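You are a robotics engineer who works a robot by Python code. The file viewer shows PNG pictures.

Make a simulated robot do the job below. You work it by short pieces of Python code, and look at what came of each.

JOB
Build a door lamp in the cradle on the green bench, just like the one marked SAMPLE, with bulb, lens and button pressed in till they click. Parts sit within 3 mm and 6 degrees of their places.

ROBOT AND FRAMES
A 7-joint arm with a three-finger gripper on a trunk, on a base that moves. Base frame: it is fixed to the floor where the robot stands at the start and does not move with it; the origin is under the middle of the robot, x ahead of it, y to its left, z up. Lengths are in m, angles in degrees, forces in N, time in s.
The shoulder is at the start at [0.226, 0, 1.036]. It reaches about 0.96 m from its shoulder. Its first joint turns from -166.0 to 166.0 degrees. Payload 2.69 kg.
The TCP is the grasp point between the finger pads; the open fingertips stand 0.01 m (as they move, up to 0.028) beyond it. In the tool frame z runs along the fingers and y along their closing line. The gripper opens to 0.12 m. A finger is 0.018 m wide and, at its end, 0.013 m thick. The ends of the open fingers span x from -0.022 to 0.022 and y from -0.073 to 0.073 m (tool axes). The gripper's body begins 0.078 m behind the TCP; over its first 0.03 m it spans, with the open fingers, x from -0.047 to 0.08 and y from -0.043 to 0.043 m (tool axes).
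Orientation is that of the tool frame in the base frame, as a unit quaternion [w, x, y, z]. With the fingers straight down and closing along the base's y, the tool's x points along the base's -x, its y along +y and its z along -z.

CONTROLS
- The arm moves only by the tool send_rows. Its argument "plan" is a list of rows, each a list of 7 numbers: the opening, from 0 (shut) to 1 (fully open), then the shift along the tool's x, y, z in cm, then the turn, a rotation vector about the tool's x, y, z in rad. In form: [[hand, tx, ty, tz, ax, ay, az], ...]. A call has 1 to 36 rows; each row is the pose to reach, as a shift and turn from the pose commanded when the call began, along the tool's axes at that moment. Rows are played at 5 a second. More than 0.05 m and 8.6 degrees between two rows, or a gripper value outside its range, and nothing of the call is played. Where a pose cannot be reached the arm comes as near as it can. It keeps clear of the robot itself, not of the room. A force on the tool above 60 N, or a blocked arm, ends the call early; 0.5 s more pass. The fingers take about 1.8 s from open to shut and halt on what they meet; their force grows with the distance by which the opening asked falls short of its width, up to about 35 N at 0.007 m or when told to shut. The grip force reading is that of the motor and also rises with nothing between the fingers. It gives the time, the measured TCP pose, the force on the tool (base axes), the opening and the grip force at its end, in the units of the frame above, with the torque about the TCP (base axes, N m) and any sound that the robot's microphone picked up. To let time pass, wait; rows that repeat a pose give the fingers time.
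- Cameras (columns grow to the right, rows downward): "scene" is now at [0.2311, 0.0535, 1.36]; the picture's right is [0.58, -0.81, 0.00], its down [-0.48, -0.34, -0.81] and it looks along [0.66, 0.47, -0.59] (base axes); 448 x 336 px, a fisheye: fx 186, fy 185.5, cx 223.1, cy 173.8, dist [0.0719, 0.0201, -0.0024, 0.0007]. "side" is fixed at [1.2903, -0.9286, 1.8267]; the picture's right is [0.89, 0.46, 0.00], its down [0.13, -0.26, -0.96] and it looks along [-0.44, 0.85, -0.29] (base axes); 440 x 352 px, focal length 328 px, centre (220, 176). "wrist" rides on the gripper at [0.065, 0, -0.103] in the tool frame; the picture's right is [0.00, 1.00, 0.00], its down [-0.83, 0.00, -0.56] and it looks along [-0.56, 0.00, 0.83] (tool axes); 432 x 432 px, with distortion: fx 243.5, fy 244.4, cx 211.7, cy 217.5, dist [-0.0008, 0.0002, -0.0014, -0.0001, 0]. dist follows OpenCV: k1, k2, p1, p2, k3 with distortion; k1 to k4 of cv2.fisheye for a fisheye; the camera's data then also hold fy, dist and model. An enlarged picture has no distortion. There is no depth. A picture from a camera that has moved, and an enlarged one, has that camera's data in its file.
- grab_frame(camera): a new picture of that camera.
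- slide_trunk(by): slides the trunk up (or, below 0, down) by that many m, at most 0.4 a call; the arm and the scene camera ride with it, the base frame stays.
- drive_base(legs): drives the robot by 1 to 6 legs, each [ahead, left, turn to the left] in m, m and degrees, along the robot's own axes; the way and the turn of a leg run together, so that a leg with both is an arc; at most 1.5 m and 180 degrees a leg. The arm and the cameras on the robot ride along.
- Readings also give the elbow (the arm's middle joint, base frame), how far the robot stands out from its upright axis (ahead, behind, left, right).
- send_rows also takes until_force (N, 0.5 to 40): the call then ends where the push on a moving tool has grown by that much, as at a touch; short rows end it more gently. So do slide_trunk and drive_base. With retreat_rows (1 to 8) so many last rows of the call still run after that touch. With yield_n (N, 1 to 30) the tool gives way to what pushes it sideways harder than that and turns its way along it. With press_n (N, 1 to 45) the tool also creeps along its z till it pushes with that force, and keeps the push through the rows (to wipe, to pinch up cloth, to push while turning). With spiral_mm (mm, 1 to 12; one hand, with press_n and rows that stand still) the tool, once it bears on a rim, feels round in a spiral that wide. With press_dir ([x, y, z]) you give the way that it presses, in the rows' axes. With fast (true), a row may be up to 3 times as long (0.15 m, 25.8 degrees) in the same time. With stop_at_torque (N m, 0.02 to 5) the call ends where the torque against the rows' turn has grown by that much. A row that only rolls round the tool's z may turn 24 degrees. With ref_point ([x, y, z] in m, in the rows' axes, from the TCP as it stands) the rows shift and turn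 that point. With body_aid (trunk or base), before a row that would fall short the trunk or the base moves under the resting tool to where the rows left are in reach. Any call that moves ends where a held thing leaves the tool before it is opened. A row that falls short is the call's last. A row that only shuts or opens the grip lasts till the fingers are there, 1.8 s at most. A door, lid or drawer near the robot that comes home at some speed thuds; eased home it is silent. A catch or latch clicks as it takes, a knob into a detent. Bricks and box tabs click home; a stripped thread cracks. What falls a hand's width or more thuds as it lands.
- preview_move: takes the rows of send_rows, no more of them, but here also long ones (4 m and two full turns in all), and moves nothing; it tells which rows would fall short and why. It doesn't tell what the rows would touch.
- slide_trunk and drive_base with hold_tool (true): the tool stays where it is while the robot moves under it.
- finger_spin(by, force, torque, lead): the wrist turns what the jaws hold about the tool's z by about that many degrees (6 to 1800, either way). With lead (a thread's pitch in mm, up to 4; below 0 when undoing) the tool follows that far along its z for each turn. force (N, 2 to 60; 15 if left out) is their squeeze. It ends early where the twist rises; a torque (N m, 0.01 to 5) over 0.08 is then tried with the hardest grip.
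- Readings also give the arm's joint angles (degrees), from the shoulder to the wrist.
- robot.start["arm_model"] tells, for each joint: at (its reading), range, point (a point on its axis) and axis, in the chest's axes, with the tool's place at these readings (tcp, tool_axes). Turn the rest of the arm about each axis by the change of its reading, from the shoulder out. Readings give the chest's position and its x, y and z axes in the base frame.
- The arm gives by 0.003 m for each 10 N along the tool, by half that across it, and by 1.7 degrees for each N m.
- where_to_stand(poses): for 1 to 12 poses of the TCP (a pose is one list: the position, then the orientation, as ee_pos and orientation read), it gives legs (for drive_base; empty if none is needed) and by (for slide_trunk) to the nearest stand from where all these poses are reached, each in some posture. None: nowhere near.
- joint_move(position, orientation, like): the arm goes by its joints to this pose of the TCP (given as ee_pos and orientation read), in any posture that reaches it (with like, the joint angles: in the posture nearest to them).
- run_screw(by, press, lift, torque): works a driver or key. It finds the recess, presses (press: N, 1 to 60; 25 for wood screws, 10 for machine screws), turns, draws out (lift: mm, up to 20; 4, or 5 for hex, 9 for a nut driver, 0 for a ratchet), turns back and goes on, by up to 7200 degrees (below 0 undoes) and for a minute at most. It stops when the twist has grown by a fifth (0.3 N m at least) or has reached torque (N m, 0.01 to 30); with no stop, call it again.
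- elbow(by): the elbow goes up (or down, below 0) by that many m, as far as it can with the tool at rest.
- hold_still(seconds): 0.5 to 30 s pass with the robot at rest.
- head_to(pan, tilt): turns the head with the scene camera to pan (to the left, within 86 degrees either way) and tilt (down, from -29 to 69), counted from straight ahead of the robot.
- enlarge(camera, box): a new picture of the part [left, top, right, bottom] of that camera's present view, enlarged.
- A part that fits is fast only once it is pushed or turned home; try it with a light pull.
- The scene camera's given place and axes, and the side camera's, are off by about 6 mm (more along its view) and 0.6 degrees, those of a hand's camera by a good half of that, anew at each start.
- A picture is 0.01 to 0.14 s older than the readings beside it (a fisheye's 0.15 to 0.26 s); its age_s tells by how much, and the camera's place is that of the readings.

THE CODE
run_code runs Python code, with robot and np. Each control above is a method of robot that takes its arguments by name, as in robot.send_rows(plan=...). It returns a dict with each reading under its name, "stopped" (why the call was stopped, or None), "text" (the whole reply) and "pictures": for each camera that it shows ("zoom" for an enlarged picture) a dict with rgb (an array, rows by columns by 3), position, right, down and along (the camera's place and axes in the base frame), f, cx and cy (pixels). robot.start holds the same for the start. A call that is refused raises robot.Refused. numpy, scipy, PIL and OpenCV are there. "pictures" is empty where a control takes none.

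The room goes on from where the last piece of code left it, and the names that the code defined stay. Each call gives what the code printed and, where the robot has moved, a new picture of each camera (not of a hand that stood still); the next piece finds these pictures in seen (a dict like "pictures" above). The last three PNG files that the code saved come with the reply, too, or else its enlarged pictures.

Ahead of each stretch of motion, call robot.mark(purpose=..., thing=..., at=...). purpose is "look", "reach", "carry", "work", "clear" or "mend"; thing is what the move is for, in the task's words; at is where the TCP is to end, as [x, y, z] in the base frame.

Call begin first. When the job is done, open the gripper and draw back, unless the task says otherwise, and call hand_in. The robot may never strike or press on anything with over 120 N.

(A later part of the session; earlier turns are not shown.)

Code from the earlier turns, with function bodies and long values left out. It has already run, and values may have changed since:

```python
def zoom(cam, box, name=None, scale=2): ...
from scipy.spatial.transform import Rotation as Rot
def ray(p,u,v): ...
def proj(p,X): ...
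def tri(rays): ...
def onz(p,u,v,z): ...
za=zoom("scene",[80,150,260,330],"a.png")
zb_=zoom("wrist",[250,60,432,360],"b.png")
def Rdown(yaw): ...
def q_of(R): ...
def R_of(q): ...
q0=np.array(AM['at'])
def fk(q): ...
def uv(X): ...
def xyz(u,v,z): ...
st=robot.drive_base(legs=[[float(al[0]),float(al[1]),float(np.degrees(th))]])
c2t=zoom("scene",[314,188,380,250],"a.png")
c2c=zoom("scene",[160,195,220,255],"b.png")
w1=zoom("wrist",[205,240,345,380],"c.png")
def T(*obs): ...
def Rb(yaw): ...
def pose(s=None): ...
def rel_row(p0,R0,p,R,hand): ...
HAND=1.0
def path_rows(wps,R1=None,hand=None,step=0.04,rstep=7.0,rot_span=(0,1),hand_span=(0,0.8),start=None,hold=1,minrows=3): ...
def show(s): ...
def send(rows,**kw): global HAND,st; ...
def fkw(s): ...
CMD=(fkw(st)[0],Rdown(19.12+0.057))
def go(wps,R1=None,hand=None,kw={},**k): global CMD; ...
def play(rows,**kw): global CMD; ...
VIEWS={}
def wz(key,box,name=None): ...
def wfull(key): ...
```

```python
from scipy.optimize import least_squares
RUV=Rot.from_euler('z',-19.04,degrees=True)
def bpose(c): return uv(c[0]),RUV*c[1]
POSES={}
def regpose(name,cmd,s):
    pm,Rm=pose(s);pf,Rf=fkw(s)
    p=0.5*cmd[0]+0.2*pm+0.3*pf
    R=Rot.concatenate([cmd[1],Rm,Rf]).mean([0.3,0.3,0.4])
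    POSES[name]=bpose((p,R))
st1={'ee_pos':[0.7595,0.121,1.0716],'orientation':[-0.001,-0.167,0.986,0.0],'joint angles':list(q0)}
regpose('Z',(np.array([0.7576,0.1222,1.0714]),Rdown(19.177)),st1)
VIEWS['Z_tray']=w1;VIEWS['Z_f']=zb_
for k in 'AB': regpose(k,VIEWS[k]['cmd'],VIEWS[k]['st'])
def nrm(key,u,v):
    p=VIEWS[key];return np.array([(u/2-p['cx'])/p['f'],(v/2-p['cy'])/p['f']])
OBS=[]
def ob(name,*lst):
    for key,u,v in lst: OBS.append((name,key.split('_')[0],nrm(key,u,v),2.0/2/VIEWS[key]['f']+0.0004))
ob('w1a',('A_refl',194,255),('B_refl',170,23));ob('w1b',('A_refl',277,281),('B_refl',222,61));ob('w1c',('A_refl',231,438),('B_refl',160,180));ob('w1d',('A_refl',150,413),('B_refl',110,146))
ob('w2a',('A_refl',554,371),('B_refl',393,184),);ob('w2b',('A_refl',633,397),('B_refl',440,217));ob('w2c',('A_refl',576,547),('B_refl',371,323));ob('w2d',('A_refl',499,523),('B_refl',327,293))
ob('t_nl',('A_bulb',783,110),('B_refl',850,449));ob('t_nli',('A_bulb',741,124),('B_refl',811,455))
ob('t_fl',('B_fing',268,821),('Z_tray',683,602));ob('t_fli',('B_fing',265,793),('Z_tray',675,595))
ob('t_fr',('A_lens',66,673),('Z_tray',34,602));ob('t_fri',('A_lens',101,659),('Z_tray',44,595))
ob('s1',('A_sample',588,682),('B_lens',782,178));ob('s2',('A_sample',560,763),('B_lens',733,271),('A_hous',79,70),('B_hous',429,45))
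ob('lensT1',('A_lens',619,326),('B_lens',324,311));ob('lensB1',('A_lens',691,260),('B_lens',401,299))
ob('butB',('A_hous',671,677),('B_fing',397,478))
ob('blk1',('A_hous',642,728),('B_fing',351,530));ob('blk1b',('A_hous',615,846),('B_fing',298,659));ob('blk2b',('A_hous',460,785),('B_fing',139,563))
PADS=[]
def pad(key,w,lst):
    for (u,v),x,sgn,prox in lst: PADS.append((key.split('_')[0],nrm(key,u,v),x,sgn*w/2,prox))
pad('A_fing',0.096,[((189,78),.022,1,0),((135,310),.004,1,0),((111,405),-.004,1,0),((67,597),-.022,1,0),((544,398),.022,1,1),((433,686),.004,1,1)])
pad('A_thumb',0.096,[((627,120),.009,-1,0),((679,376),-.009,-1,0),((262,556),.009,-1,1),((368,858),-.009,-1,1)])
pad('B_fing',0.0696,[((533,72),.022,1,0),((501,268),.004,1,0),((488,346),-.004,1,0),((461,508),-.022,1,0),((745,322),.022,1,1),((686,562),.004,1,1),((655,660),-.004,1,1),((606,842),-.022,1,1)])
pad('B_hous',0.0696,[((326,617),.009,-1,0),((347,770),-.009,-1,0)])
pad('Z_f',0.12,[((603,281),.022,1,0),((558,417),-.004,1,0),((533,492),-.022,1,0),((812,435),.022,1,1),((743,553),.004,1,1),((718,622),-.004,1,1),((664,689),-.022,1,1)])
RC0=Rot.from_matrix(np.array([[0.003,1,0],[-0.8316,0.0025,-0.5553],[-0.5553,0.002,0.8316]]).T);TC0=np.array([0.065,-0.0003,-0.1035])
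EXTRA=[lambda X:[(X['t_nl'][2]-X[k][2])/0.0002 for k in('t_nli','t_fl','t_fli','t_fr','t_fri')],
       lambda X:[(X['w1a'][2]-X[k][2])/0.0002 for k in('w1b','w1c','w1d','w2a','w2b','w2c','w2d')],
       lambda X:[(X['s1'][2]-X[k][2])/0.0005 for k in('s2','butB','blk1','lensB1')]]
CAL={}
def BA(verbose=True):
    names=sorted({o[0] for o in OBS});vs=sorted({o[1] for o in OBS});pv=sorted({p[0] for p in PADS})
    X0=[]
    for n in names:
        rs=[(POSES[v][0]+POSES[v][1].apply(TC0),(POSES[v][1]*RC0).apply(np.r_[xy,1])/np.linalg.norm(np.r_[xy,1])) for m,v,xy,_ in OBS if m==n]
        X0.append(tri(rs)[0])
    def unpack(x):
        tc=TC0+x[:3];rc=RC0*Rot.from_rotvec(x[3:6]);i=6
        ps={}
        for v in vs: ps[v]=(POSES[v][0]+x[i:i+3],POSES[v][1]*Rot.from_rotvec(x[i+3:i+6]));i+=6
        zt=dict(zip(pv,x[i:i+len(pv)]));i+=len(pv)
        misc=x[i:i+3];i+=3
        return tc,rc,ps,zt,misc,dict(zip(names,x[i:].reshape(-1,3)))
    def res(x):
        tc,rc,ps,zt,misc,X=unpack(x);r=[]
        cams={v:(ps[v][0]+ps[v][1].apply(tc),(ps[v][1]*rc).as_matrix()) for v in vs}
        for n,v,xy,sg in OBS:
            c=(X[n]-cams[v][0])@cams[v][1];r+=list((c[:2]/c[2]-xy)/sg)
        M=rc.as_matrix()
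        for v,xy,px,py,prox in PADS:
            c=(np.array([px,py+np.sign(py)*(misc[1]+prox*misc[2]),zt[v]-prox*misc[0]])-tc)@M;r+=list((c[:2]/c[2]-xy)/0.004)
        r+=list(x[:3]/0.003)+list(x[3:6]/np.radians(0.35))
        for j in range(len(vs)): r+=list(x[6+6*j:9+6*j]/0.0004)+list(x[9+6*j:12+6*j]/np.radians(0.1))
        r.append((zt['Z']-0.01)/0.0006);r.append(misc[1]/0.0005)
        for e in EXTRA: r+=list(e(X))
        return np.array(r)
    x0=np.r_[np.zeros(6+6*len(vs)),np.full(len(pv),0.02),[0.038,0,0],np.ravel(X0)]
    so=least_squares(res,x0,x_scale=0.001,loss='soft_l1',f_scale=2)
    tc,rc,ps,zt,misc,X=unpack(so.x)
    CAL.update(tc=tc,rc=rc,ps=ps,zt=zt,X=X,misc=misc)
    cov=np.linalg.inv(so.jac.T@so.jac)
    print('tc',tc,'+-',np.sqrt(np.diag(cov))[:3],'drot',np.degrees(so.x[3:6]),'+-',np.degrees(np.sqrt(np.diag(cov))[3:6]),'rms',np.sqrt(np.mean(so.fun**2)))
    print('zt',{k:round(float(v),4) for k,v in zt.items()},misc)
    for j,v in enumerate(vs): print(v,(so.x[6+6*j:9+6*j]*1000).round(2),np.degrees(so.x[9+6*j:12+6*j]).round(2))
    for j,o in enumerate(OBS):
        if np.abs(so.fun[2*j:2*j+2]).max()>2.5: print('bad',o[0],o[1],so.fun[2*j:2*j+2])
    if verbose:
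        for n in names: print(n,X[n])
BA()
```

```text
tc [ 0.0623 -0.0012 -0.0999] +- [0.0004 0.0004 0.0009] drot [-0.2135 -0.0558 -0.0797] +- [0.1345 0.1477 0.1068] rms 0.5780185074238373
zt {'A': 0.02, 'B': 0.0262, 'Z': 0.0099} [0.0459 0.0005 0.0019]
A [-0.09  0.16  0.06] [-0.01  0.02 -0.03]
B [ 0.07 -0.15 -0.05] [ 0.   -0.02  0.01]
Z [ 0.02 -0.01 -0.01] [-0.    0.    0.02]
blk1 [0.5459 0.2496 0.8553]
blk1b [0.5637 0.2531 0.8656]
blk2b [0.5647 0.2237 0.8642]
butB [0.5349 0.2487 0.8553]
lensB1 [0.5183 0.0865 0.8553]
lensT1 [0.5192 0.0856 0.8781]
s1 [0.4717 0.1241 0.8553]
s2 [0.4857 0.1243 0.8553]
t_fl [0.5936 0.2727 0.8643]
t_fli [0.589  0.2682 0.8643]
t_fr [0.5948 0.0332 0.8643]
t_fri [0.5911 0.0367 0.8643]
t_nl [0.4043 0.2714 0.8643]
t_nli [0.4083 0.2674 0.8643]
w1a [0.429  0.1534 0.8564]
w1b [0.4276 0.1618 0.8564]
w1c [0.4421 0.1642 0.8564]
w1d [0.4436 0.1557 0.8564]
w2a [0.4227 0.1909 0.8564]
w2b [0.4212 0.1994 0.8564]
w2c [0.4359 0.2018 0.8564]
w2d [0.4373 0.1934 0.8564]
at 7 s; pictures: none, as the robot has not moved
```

```python
def ztip(w): return 0.028-0.05+np.sqrt(0.05**2-(w/2-0.0213)**2)
def campose(v):
    p,R=CAL['ps'].get(v,POSES[v]);return p+R.apply(CAL['tc']),R*CAL['rc']
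def cray(key,u,v):
    o,R=campose(key.split('_')[0]);d=R.apply(np.r_[nrm(key,u,v),1]);return o,d/np.linalg.norm(d)
def cz(key,u,v,z):
    o,d=cray(key,u,v);return o+d*(z-o[2])/d[2]
def ct(*l): return tri([cray(*a) for a in l])
def cproj(key,X):
    o,R=campose(key.split('_')[0]);c=R.inv().apply(np.atleast_2d(X)-o);p=VIEWS[key]
    return 2*(c[:,:2]/c[:,2:]*p['f']+[p['cx'],p['cy']])
for b,c in [((598,523),(566,690)),((473,571),(268,738)),((340,439),(114,160)),((472,383),(474,84)),((466,360),(468,66))]:
    print(ct(('Z_tray',*b),('A_hous',*c)))
print('clip top',ct(('Z_tray',480,552),('A_hous',326,572)),ct(('Z_tray',513,543),('A_hous',419,559)))
print('peg top',ct(('Z_tray',526,552),('A_hous',401,673)))
for z in (0.866,0.867,0.868):
    c=[cz('B_hous',*p,z) for p in [(191,61),(636,65),(637,800)]]
    print(z,c,np.linalg.norm(c[1]-c[0]),np.linalg.norm(c[2]-c[1]),(c[0]+c[2])/2,np.degrees(np.arctan2(*(c[2]-c[1])[[1,0]])),np.degrees(np.arctan2(*(c[1]-c[0])[[1,0]]))-90)
for z in (0.872,0.875):
    c=[uv(onz(c2c,a[0]/2,a[1]/2,z)) for a in [(385,196),(708,384),(540,563),(207,348)]];print(c,np.mean(c,0))
    c=[uv(onz(c2c,a[0]/2,a[1]/2,z)) for a in [(386,212),(679,384),(538,539),(238,347)]];print(c,np.mean(c,0))
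print('scene tray',uv(onz(c2t,88/2,128/2,0.8643)),uv(onz(c2t,746/2,357/2,0.8643)))
```

```text
(array([0.539 , 0.2291, 0.8674]), [0.0004, 0.0004])
(array([0.5677, 0.1897, 0.868 ]), [0.0001, 0.0001])
(array([0.4911, 0.1331, 0.8683]), [0.0001, 0.0001])
(array([0.4615, 0.1721, 0.8684]), [0.0004, 0.0004])
(array([0.4613, 0.1719, 0.8599]), [0.0001, 0.0001])
clip top (array([0.5276, 0.1816, 0.8852]), [0.0002, 0.0002]) (array([0.5193, 0.1915, 0.8871]), [0.0011, 0.0011])
peg top (array([0.5431, 0.2019, 0.8757]), [0.0002, 0.0002])
0.866 [array([0.5019, 0.1047, 0.866 ]), array([0.4722, 0.145 , 0.866 ]), array([0.5499, 0.2022, 0.866 ])] 0.05010170058423896 0.09640094049368016 [0.5259 0.1534 0.866 ] 36.34295515576293 36.33070417152494
0.867 [array([0.5017, 0.1049, 0.867 ]), array([0.4722, 0.145 , 0.867 ]), array([0.5494, 0.2018, 0.867 ])] 0.04981363320735497 0.09584666856811 [0.5255 0.1534 0.867 ] 36.342955155762915 36.330704171524985
0.868 [array([0.5015, 0.1051, 0.868 ]), array([0.4721, 0.145 , 0.868 ]), array([0.5489, 0.2015, 0.868 ])] 0.04952556583047093 0.09529239664253979 [0.5252 0.1533 0.868 ] 36.342955155762915 36.330704171524985
[array([0.184 , 0.6848, 0.872 ]), array([0.1861, 0.5764, 0.872 ]), array([0.1251, 0.5752, 0.872 ]), array([0.1227, 0.684 , 0.872 ])] [0.1545 0.6301 0.872 ]
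[array([0.1802, 0.6805, 0.872 ]), array([0.182 , 0.5822, 0.872 ]), array([0.1295, 0.58  , 0.872 ]), array([0.1274, 0.6781, 0.872 ])] [0.1548 0.6302 0.872 ]
[array([0.1823, 0.6824, 0.875 ]), array([0.1843, 0.5748, 0.875 ]), array([0.1237, 0.5736, 0.875 ]), array([0.1213, 0.6817, 0.875 ])] [0.1529 0.6281 0.875 ]
[array([0.1785, 0.6782, 0.875 ]), array([0.1803, 0.5805, 0.875 ]), array([0.1281, 0.5783, 0.875 ]), array([0.126 , 0.6758, 0.875 ])] [0.1532 0.6282 0.875 ]
scene tray [0.5919 0.2786 0.8643] [0.5973 0.0397 0.8643]
at 7 s; pictures: none, as the robot has not moved
```

```python
robot.mark(purpose="reach",thing="lamp housing",at=list(map(float,xyz(0.5255,0.1534,0.888))))
go([xyz(0.5245,0.1555,0.922),xyz(0.5255,0.1534,0.906),xyz(0.5255,0.1534,0.888)],Rb(36.35),hand=0.56,step=0.014)
wfull('C');regpose('C',CMD,st)
wz('C_hous',[105,60,325,280],'a.png');zoom("side",[290,275,340,315],"b.png");
```

```text
t 9.0 uvz [0.527  0.1524 0.8879] yaw 36.60 tilt [-0.03  0.23] F [0.5, 0.8, 0.4] T [0.0, 0.01, 0.04] w 0.0664 g 0.0
   q [-23.3, 96.7, 86.2, 64.0, -94.2, -96.6, -77.7] elbow [0.2322 0.3623 1.0829] chest z 1.0368 stopped: None
   >> joints allow a turn about the tool's z of: [250.0, -90.0]
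   cmd [0.5255 0.1534 0.888 ] meas-cmd mm [ 1.5 -1.  -0.1] fk-cmd [ 0.5  0.5 -0.9] rot(fk) [-0.3  -0.13 -0.28]
at 9 s; pictures: scene, wrist, side, a.png, b.png
```

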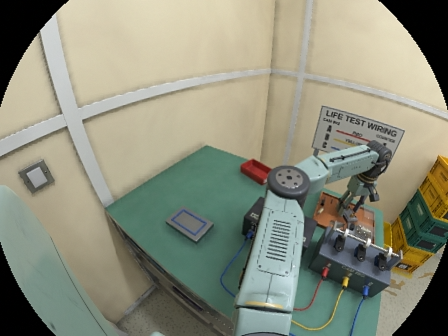

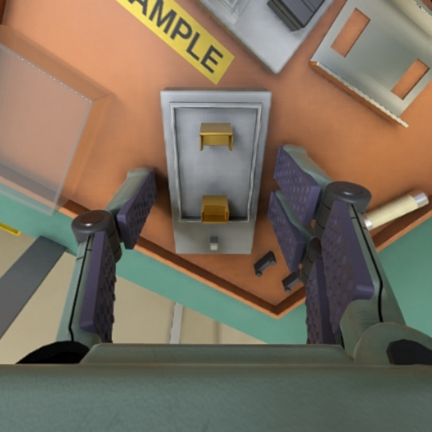

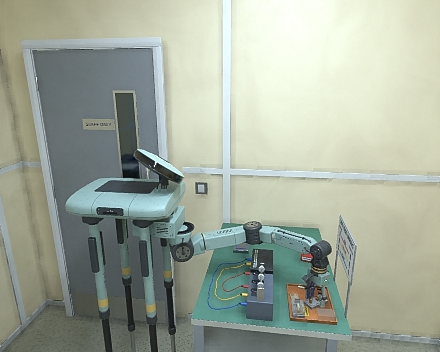

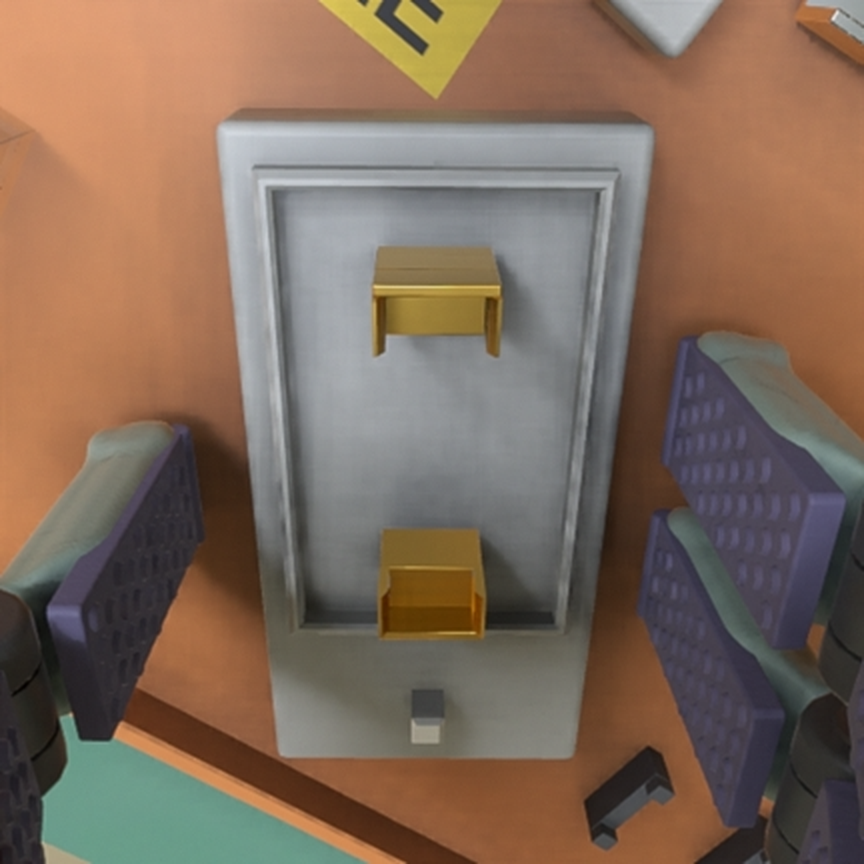

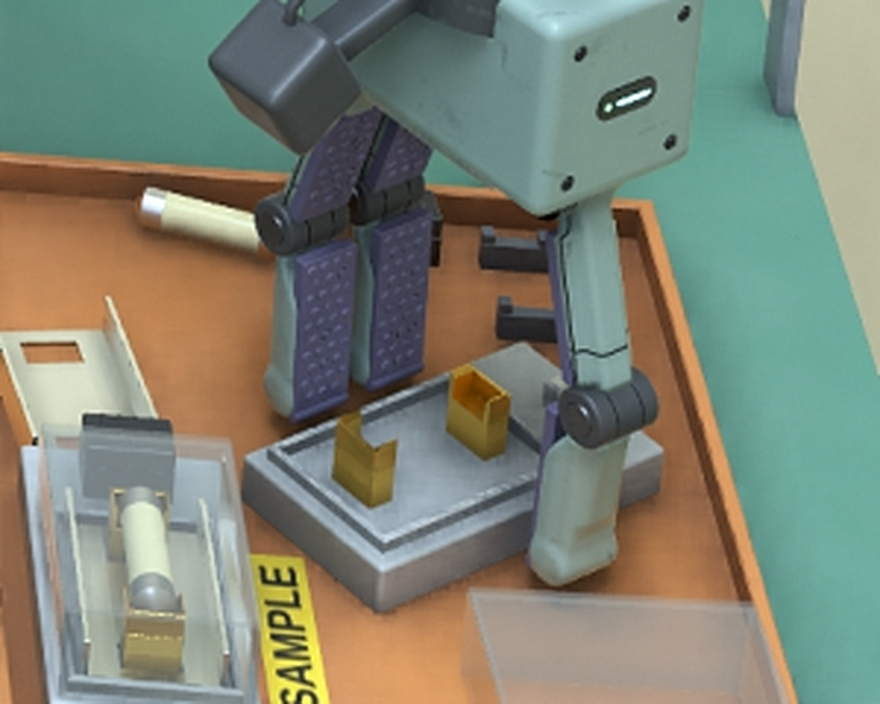

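```python
wz('C_refl',[292,0,432,140],'a.png');wz('C_lens',[0,20,220,240],'b.png');wz('C_bulb',[332,150,432,250])
def grip(w,n=1):
    return play([[w/0.12,0,0,0,0,0,0]]*n)
grip(0.043)
wfull('D');regpose('D',CMD,st)
wz('D_hous',[125,80,305,260],'c.png');
```

```text
t 10.3 uvz [0.527  0.1524 0.888 ] yaw 36.60 tilt [-0.03  0.23] F [0.4, 0.9, 0.7] T [-0.01, 0.01, -0.02] w 0.05 g 34.9
   q [-23.3, 96.7, 86.2, 64.0, -94.2, -96.6, -77.7] elbow [0.2322 0.3623 1.0829] chest z 1.0368 stopped: None
   >> mean force: [-0.06, 0.08, 0.01]
   >> joints allow a turn about the tool's z of: [250.0, -90.0]
   cmd [0.5255 0.1534 0.888 ] meas-cmd mm [ 1.5 -1.   0. ] fk-cmd [ 0.5  0.5 -0.9] rot(fk) [-0.3  -0.13 -0.28]
at 10 s; pictures: scene, wrist, side, a.png, b.png, c.png
```

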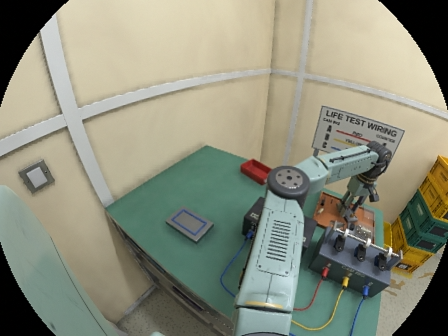

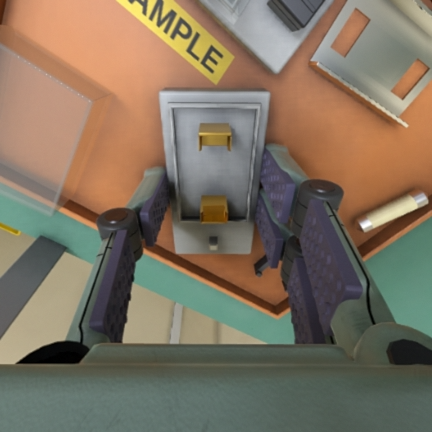

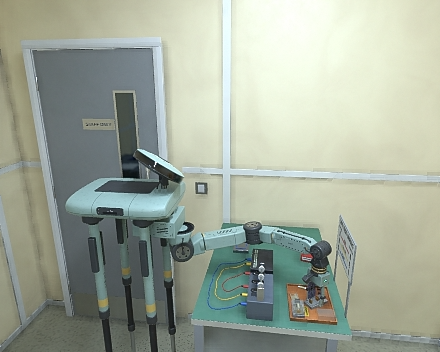

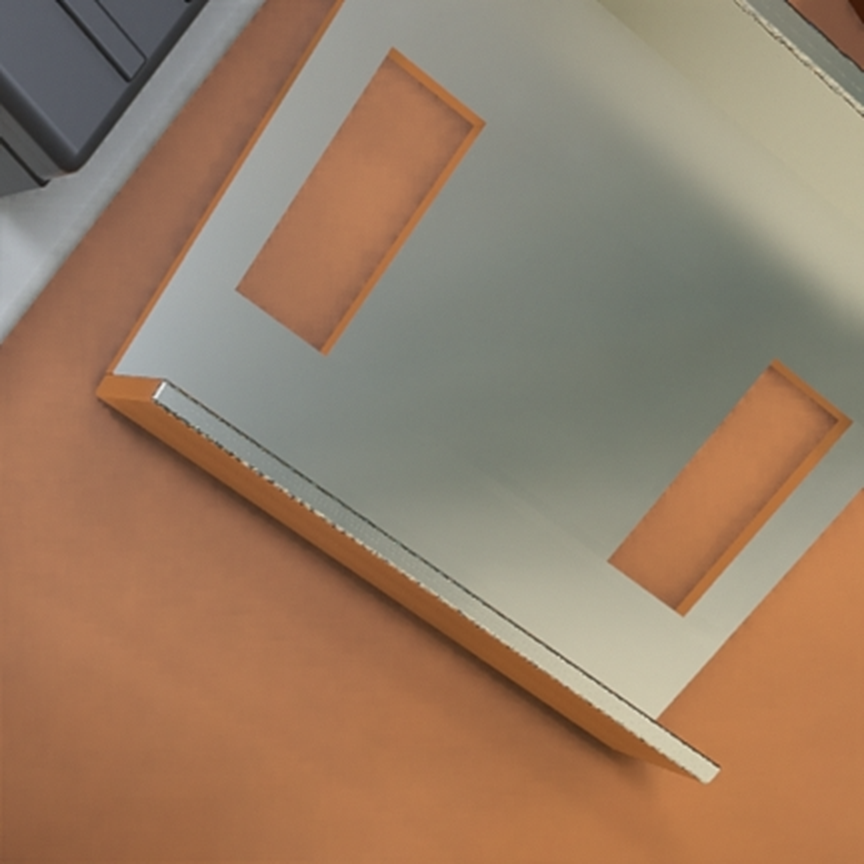

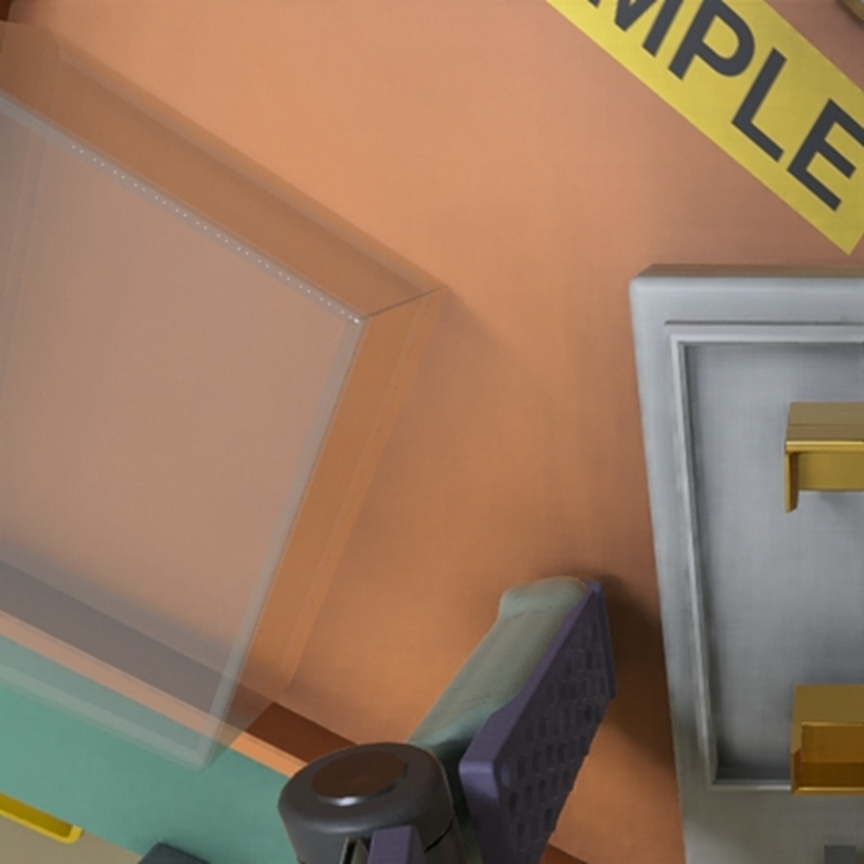

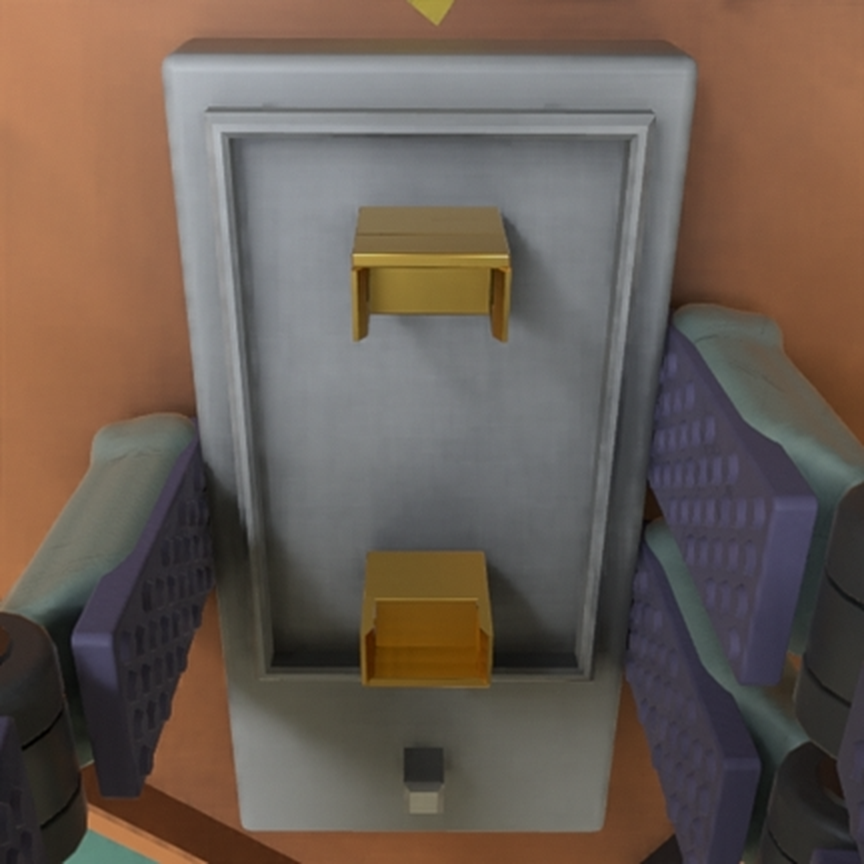

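```python
ob('w1a',('C_refl',393,47));ob('w1b',('C_refl',486,124));ob('w1c',('C_refl',326,355));ob('w1d',('C_refl',235,290))
ob('w2a',('C_refl',775,359));ob('w2b',('C_refl',853,422));ob('w2c',('C_refl',684,617));ob('w2d',('C_refl',607,562))
ob('s2',('C_hous',436,99),('C_lens',849,255));ob('lensT1',('C_lens',365,320));ob('lensB1',('C_lens',447,288))
ob('lensT2',('C_lens',203,771),('B_lens',205,714));ob('blk2b',('C_hous',609,850))
ob('hc1a',('B_hous',363,193),('C_hous',377,247));ob('hc1b',('B_hous',481,195),('C_hous',493,248))
ob('hc1ta',('B_hous',334,213),('C_hous',372,285));ob('hc1tb',('B_hous',464,215),('C_hous',501,286))
ob('hc1tc',('B_hous',341,290),('C_hous',374,356));ob('hc1td',('B_hous',467,291),('C_hous',499,357))
ob('hc2a',('B_hous',398,516),('C_hous',383,530));ob('hc2b',('B_hous',501,517),('C_hous',480,530))
ob('hc2ta',('B_hous',381,617),('C_hous',381,637));ob('hc2tb',('B_hous',490,618),('C_hous',484,638))
ob('hc2sa',('B_hous',393,544),('C_hous',390,568));ob('hc2sb',('B_hous',482,545),('C_hous',473,569))
ob('hpega',('B_hous',444,765),('C_hous',412,743));ob('hpegb',('B_hous',476,765),('C_hous',440,743));ob('hpegc',('B_hous',447,712),('C_hous',412,690))
ob('hr1',('B_hous',230,115),('C_hous',257,179));ob('hr2',('B_hous',591,119),('C_hous',615,182))
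pad('C_hous',0.0668,[((681,340),.022,1,0),((663,459),.004,1,0),((653,513),-.004,1,0),((639,612),-.022,1,0),((189,429),.009,-1,0),((205,536),-.009,-1,0)])
BA()
b=onz(za,630/2,95/2,0.853);o,d=ray(za,627/2,38/2);t=np.linalg.norm((b-o)[:2])/np.linalg.norm(d[:2]);print('counter',uv(b),uv(o+t*d))
```

```text
tc [ 0.0623 -0.0013 -0.0999] +- [0.0004 0.0003 0.0008] drot [-0.2233 -0.0309 -0.0831] +- [0.1182 0.1295 0.1002] rms 0.48797629515652446
zt {'A': 0.02, 'B': 0.0262, 'C': 0.0269, 'Z': 0.0099} [0.0459 0.0004 0.0019]
A [-0.07  0.23  0.04] [-0.01  0.02 -0.03]
B [ 0.05  0.   -0.09] [ 0.01 -0.03  0.  ]
C [ 0.01 -0.22  0.07] [-0.02 -0.01  0.01]
Z [ 0.01 -0.02 -0.02] [0.   0.01 0.02]
blk1 [0.5459 0.2498 0.8551]
blk1b [0.5636 0.2532 0.8657]
blk2b [0.5634 0.223  0.8662]
butB [0.535  0.249  0.8551]
hc1a [0.5014 0.1272 0.8685]
hc1b [0.4933 0.1383 0.8687]
hc1ta [0.5013 0.1272 0.8854]
hc1tb [0.4934 0.1383 0.8845]
hc1tc [0.5072 0.1316 0.8863]
hc1td [0.4992 0.1425 0.886 ]
hc2a [0.5321 0.15   0.8687]
hc2b [0.524  0.1611 0.8687]
hc2sa [0.5314 0.1509 0.8794]
hc2sb [0.525 0.16  0.879]
hc2ta [0.5381 0.1543 0.8849]
hc2tb [0.53   0.1653 0.8849]
hpega [0.557  0.1735 0.8756]
hpegb [0.5545 0.1772 0.8752]
hpegc [0.5531 0.1706 0.8685]
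hr1 [0.5027 0.1119 0.8724]
hr2 [0.4791 0.1441 0.872 ]
lensB1 [0.5185 0.0865 0.8551]
lensT1 [0.5192 0.0857 0.8781]
lensT2 [0.5861 0.0899 0.8793]
s1 [0.4717 0.1242 0.8551]
s2 [0.4857 0.1244 0.8551]
t_fl [0.5935 0.2728 0.8643]
t_fli [0.589  0.2684 0.8643]
t_fr [0.5948 0.0333 0.8643]
t_fri [0.5911 0.0369 0.8643]
t_nl [0.4043 0.2714 0.8643]
t_nli [0.4082 0.2675 0.8643]
w1a [0.4289 0.1534 0.8563]
w1b [0.4275 0.1619 0.8563]
w1c [0.4422 0.1643 0.8563]
w1d [0.4437 0.1558 0.8563]
w2a [0.4226 0.191  0.8563]
w2b [0.4212 0.1996 0.8563]
w2c [0.4359 0.202  0.8563]
w2d [0.4374 0.1935 0.8563]
counter [0.2327 0.4746 0.853 ] [0.2349 0.4704 0.9419]
at 10 s; pictures: none, as the robot has not moved
```

```python
robot.mark(purpose="carry",thing="lamp housing",at=list(map(float,xyz(0.154,0.624,0.904))))
wp=[xyz(0.5245,0.155,0.93),xyz(0.50,0.21,0.99),xyz(0.41,0.39,1.025),xyz(0.26,0.55,1.02),xyz(0.17,0.615,0.985),xyz(0.154,0.624,0.95)]
rows=path_rows(wp,Rb(91),start=CMD,rot_span=(0.1,0.92));print(len(rows),robot.preview_move(plan=rows)['text'])
play(rows)
wfull('E');regpose('E',CMD,st)
wz('E_cr',[125,30,305,210],'a.png');zoom("scene",[160,185,230,255],"b.png");
```

```text
24 every row is in reach
t 15.3 uvz [0.1554 0.6246 0.9506] yaw 91.07 tilt [ 0.07 -0.09] F [-0.5, -0.1, -1.1] T [-0.01, 0.0, 0.03] w 0.05 g 33.0
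   q [-110.4, 101.3, 75.7, 108.0, -105.5, -99.8, -91.4] elbow [-0.1995  0.5926  1.1153] chest z 1.0371 stopped: None
   >> joints allow a turn about the tool's z of: [260.0, -80.0]
   cmd [0.154 0.624 0.95 ] meas-cmd mm [1.4 0.6 0.6] fk-cmd [ 0.1  0.4 -0.2] rot(fk) [-0.03  0.12 -0.11]
at 15 s; pictures: scene, wrist, side, a.png, b.png
```

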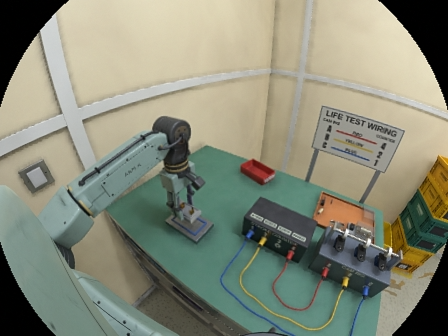

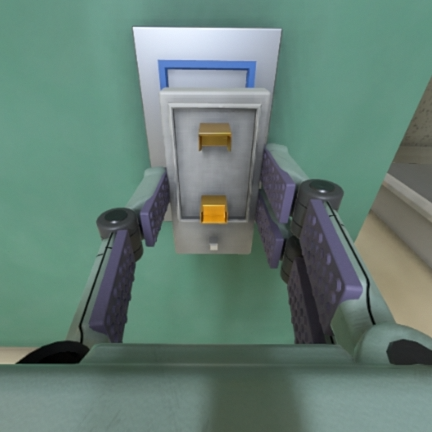

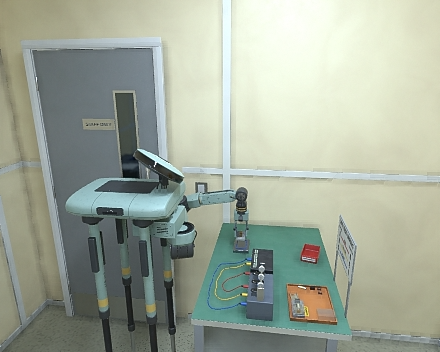

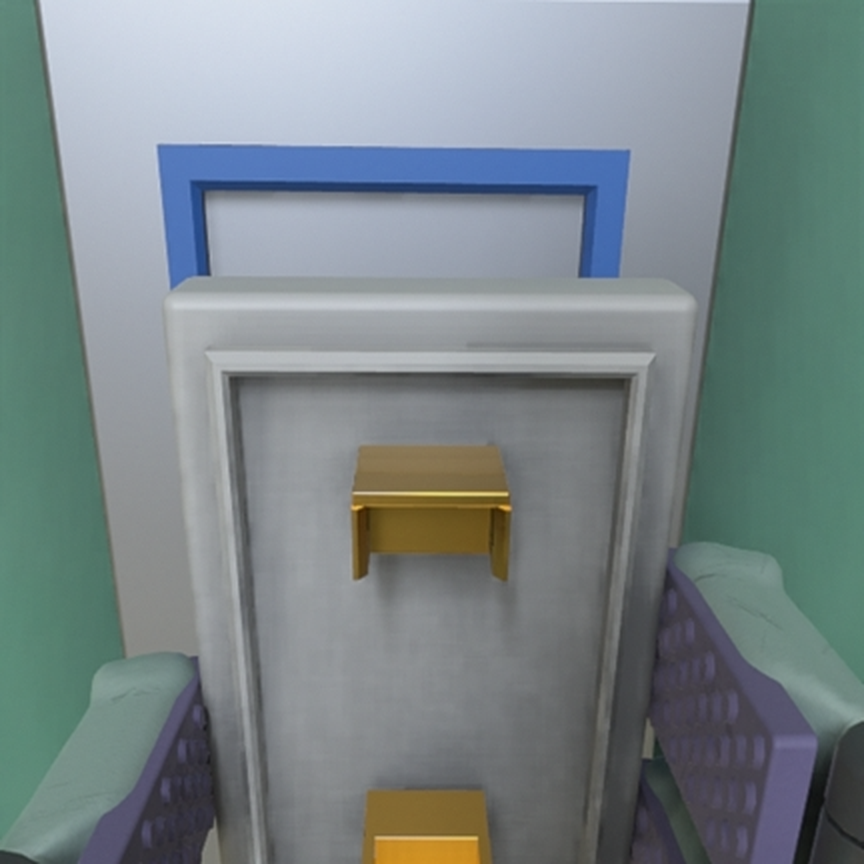

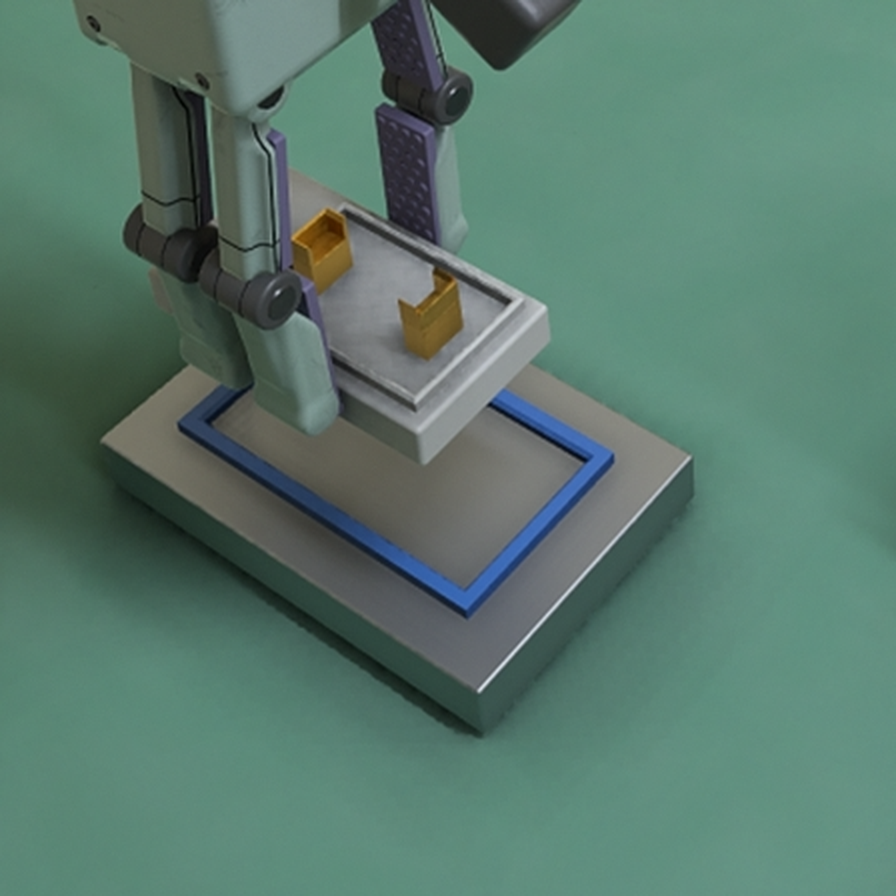

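```python
wz('E_cr2',[120,15,300,195],'a.png')
def tz(key,u,v,zt):
    d=CAL['rc'].apply(np.r_[nrm(key,u,v),1]);o=CAL['tc'];return o+d*(zt-o[2])/d[2]
def ang(a,b): return np.degrees(np.arctan2(b[1]-a[1],b[0]-a[0]))
for zt in (0.0194,0.0205):
    c=[tz('D_hous',*p,zt) for p in [(162,62),(697,64),(603,831),(240,830)]]
    print(zt,np.array(c)*1000,np.mean(c,0)*1000)
print('bottom near',tz('D_hous',190,39,0.032),tz('D_hous',668,42,0.032))
print('slip',tz('D_hous',359,208,0.0194),tz('E_cr',359,446,0.0194),tz('D_hous',367,552,0.0194),tz('E_cr',367,791,0.0194))
for z in (0.872,0.874,0.876):
    a,b,c,d=[cz('E_cr',*p,z) for p in [(158,144),(630,151),(190,180),(598,186)]]
    e,f=[cz('E_cr',*p,z-0.004) for p in [(204,191),(584,195)]]
    print(z,(a+b)/2,np.linalg.norm(a-b),ang(b,a),'|',(c+d)/2,np.linalg.norm(c-d),'|',(e+f)/2,np.linalg.norm(e-f))
print(ang(cz('E_cr',41,0,.87),cz('E_cr',124,655,.87)),ang(cz('E_cr',750,3,.87),cz('E_cr',683,530,.87)))
```

```text
0.0194 [[ 47.7068 -24.6886  19.4   ]
 [ 47.745   24.372   19.4   ]
 [-46.4619  24.5504  19.4   ]
 [-46.5279 -25.0905  19.4   ]] [ 0.6155 -0.2142 19.4   ]
0.0205 [[ 47.5723 -24.904   20.5   ]
 [ 47.6109  24.6089  20.5   ]
 [-47.4644  24.7889  20.5   ]
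 [-47.531  -25.3096  20.5   ]] [ 0.0469 -0.2039 20.5   ]
bottom near [ 0.0483 -0.0241  0.032 ] [0.0482 0.0239 0.032 ]
slip [ 0.035  -0.0069  0.0194] [ 0.035  -0.0069  0.0194] [-0.0033 -0.0069  0.0194] [-0.0033 -0.0069  0.0194]
0.872 [0.1597 0.5659 0.872 ] 0.06058458493323164 0.5806762216166982 | [0.1597 0.5698 0.872 ] 0.05312749041019833 | [0.1597 0.5712 0.868 ] 0.050799854039404464
0.874 [0.1597 0.5659 0.874 ] 0.05990420156802515 0.5806762216166912 | [0.1596 0.5698 0.874 ] 0.05253085249066647 | [0.1597 0.5711 0.87  ] 0.05024188843399467
0.876 [0.1596 0.5659 0.876 ] 0.05922381820281867 0.5806762216166842 | [0.1596 0.5697 0.876 ] 0.051934214571134604 | [0.1597 0.571  0.872 ] 0.04968392282858489
90.17576294164238 91.27275362092465
at 15 s; pictures: a.png
```

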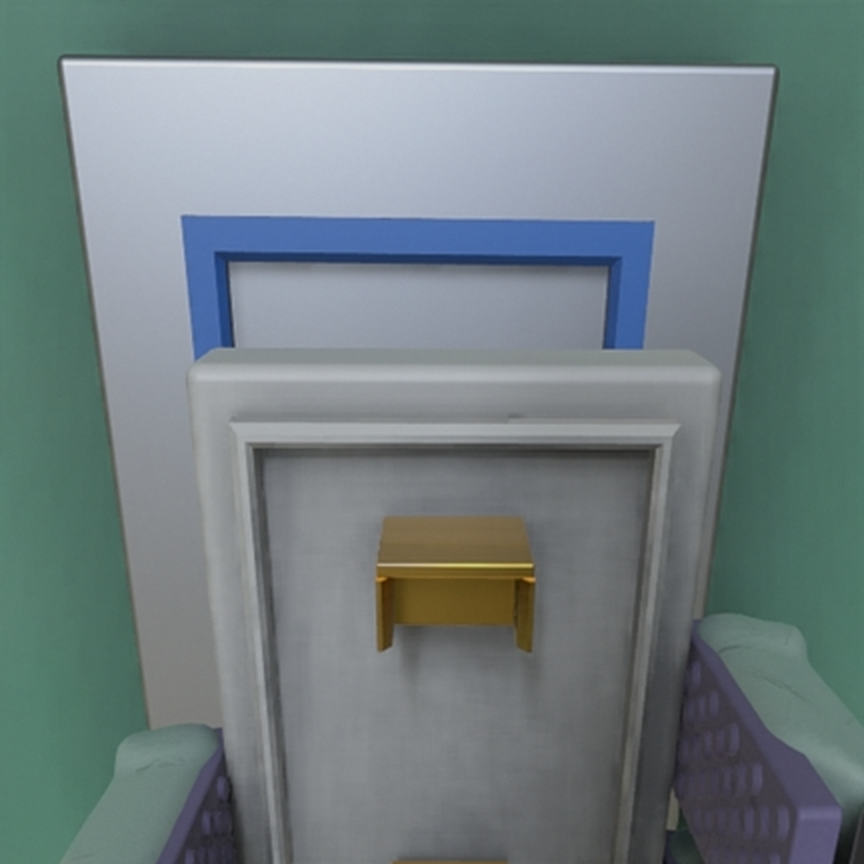

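```python
go([xyz(0.1587,0.6197,0.925),xyz(0.1587,0.6197,0.913)],Rb(90.6),step=0.014)
wfull('F');regpose('F',CMD,st)
wz('F_cr',[100,0,330,230],'a.png');zoom("scene",[165,195,220,250],"b.png");
```

```text
t 16.6 uvz [0.1612 0.6197 0.9137] yaw 90.66 tilt [-0.19 -0.13] F [-0.3, 0.2, 0.0] T [0.01, -0.03, -0.03] w 0.05 g 34.2
   q [-110.0, 99.1, 79.4, 110.2, -102.4, -96.8, -92.3] elbow [-0.197   0.5967  1.0984] chest z 1.0371 stopped: None
   >> joints allow a turn about the tool's z of: [260.0, -80.0]
   cmd [0.1587 0.6197 0.913 ] meas-cmd mm [2.5 0.  0.7] fk-cmd [ 0.9  0.1 -0.1] rot(fk) [-0.15  0.11 -0.  ]
at 17 s; pictures: scene, wrist, side, a.png, b.png
```

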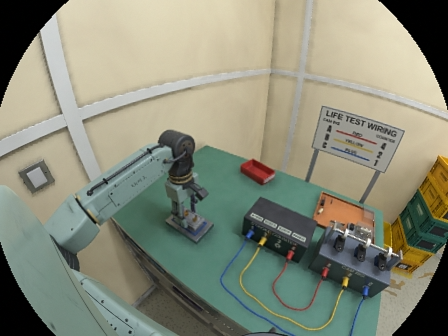

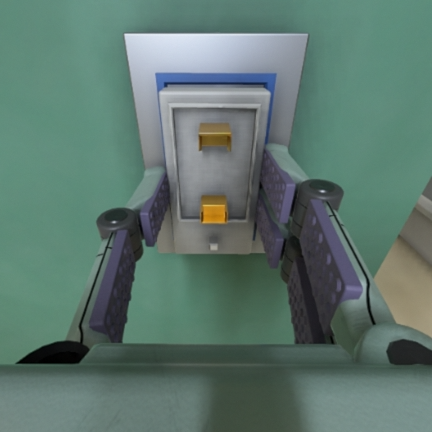

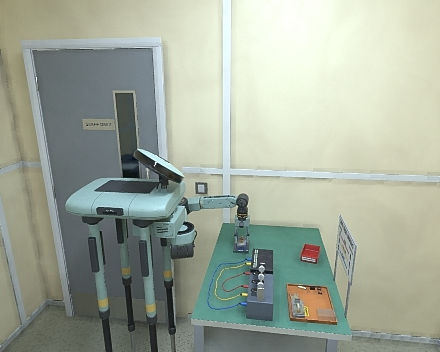

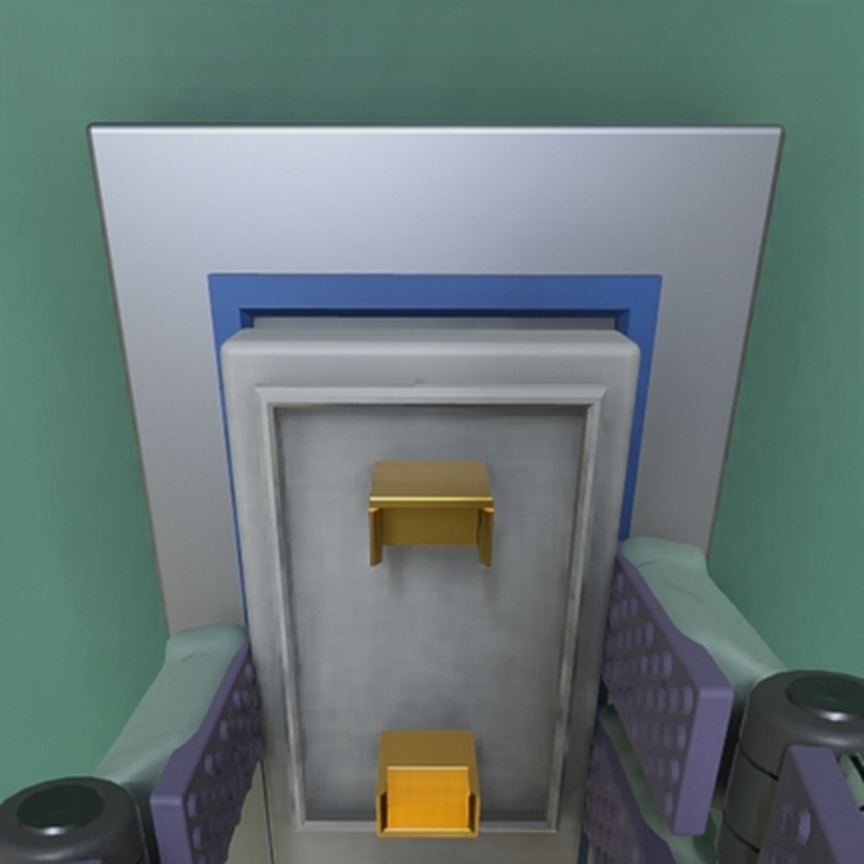

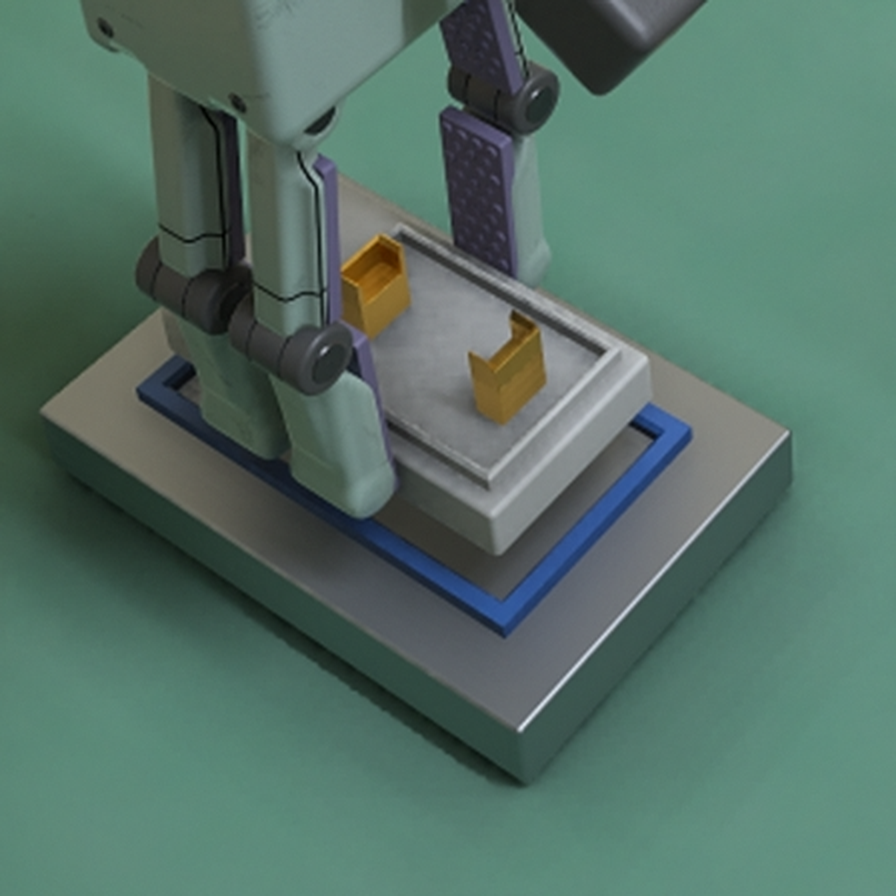

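```python
ob('cr_a',('E_cr',158,144),('F_cr',207,274));ob('cr_b',('E_cr',630,151),('F_cr',663,276))
ob('cr_c',('E_cr',190,180),('F_cr',239,308));ob('cr_d',('E_cr',598,186),('F_cr',630,310))
ob('cr_e',('E_cr',204,191),('F_cr',254,317));ob('cr_f',('E_cr',584,195),('F_cr',615,318))
ob('cp_a',('E_cr2',60,58),('F_cr',89,125));ob('cp_b',('E_cr2',777,67),('F_cr',784,127))
EXTRA.append(lambda X:[(X['cr_a'][2]-X[k][2])/0.0001 for k in('cr_b','cr_c','cr_d')]+[(X['cp_a'][2]-X[k][2])/0.0003 for k in('cp_b','cr_e','cr_f')])
BA(False)
X=CAL['X']
for k in X:
    if k.startswith(('cr','cp')): print(k,X[k],CAL['ps']['F'][1].inv().apply(X[k]-CAL['ps']['F'][0])*1000)
```

```text
tc [ 0.0623 -0.0013 -0.0999] +- [0.0004 0.0003 0.0008] drot [-0.2225 -0.0214 -0.0779] +- [0.1172 0.1288 0.1   ] rms 0.4558426033482956
zt {'A': 0.02, 'B': 0.0262, 'C': 0.0269, 'Z': 0.0099} [0.0459 0.0004 0.0019]
A [-0.07  0.22  0.05] [-0.01  0.02 -0.03]
B [ 0.05  0.01 -0.09] [ 0.01 -0.03  0.  ]
C [ 0.   -0.21  0.07] [-0.02 -0.01  0.01]
E [-0.18 -0.01 -0.02] [-0.02 -0.    0.01]
F [0.18 0.01 0.02] [ 0.01  0.   -0.01]
Z [ 0.02 -0.02 -0.03] [0.01 0.01 0.02]
cp_a [0.2039 0.5503 0.8679] [ 69.8364 -43.5473  45.2938]
cp_b [0.1154 0.5492 0.8679] [69.9844 44.9141 45.4642]
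cr_a [0.1899 0.5662 0.8717] [ 53.7821 -29.7269  41.4677]
cr_b [0.1291 0.5656 0.8717] [53.7607 31.0539 41.5825]
cr_c [0.186  0.5701 0.8717] [ 49.8487 -25.9388  41.4688]
cr_d [0.1329 0.5696 0.8717] [49.8078 27.2422 41.5695]
cr_e [0.1848 0.5715 0.8679] [ 48.4285 -24.724   45.2952]
cr_f [0.1341 0.5709 0.8679] [48.5328 26.0044 45.3898]
at 17 s; pictures: none, as the robot has not moved
```

```python
def trow(x=0,y=0,z=0,rz=0,w=None): return [HAND if w is None else w/0.12,x/10,y/10,z/10,0,0,float(np.radians(rz))]
def resync():
    global CMD
    z=0.5*(st['ee_pos'][2]+fkw(st)[0][2]);CMD=(np.r_[CMD[0][:2],z],CMD[1]);print('resync',uv(CMD[0]))
s=play([trow(-0.1,0.8,z) for z in (3,6,8,9.5,11,12,13,13.6)]+[trow(-0.1,0.8,13.6)],until_force=4)
wfull('G');regpose('G',CMD,st)
wz('G_cr',[100,30,330,260],'a.png');zoom("scene",[165,195,220,250],"b.png");
```

```text
t 18.5 uvz [0.159  0.6194 0.9023] yaw 90.66 tilt [-0.19 -0.13] F [0.7, 0.2, 0.6] T [0.04, 0.05, 0.04] w 0.05 g 34.3
   q [-110.3, 98.1, 80.4, 110.9, -101.1, -96.1, -92.4] elbow [-0.1985  0.5976  1.092 ] chest z 1.0371 stopped: stopped in row 7: the force on the tool changed by as much as was asked; the commanded pose now lies on the row's line, as far along as the tool got
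   >> joints allow a turn about the tool's z of: [260.0, -80.0]
   >> stopped in row 7: the force on the tool changed by as much as was asked; the commanded pose now lies on the row's line, as far along as the tool got
   cmd [0.1579 0.6198 0.8994] meas-cmd mm [ 1.1 -0.4  2.9] fk-cmd [0.4 0.5 1.7] rot(fk) [-0.14  0.04 -0.01]
at 19 s; pictures: scene, wrist, side, a.png, b.png
```

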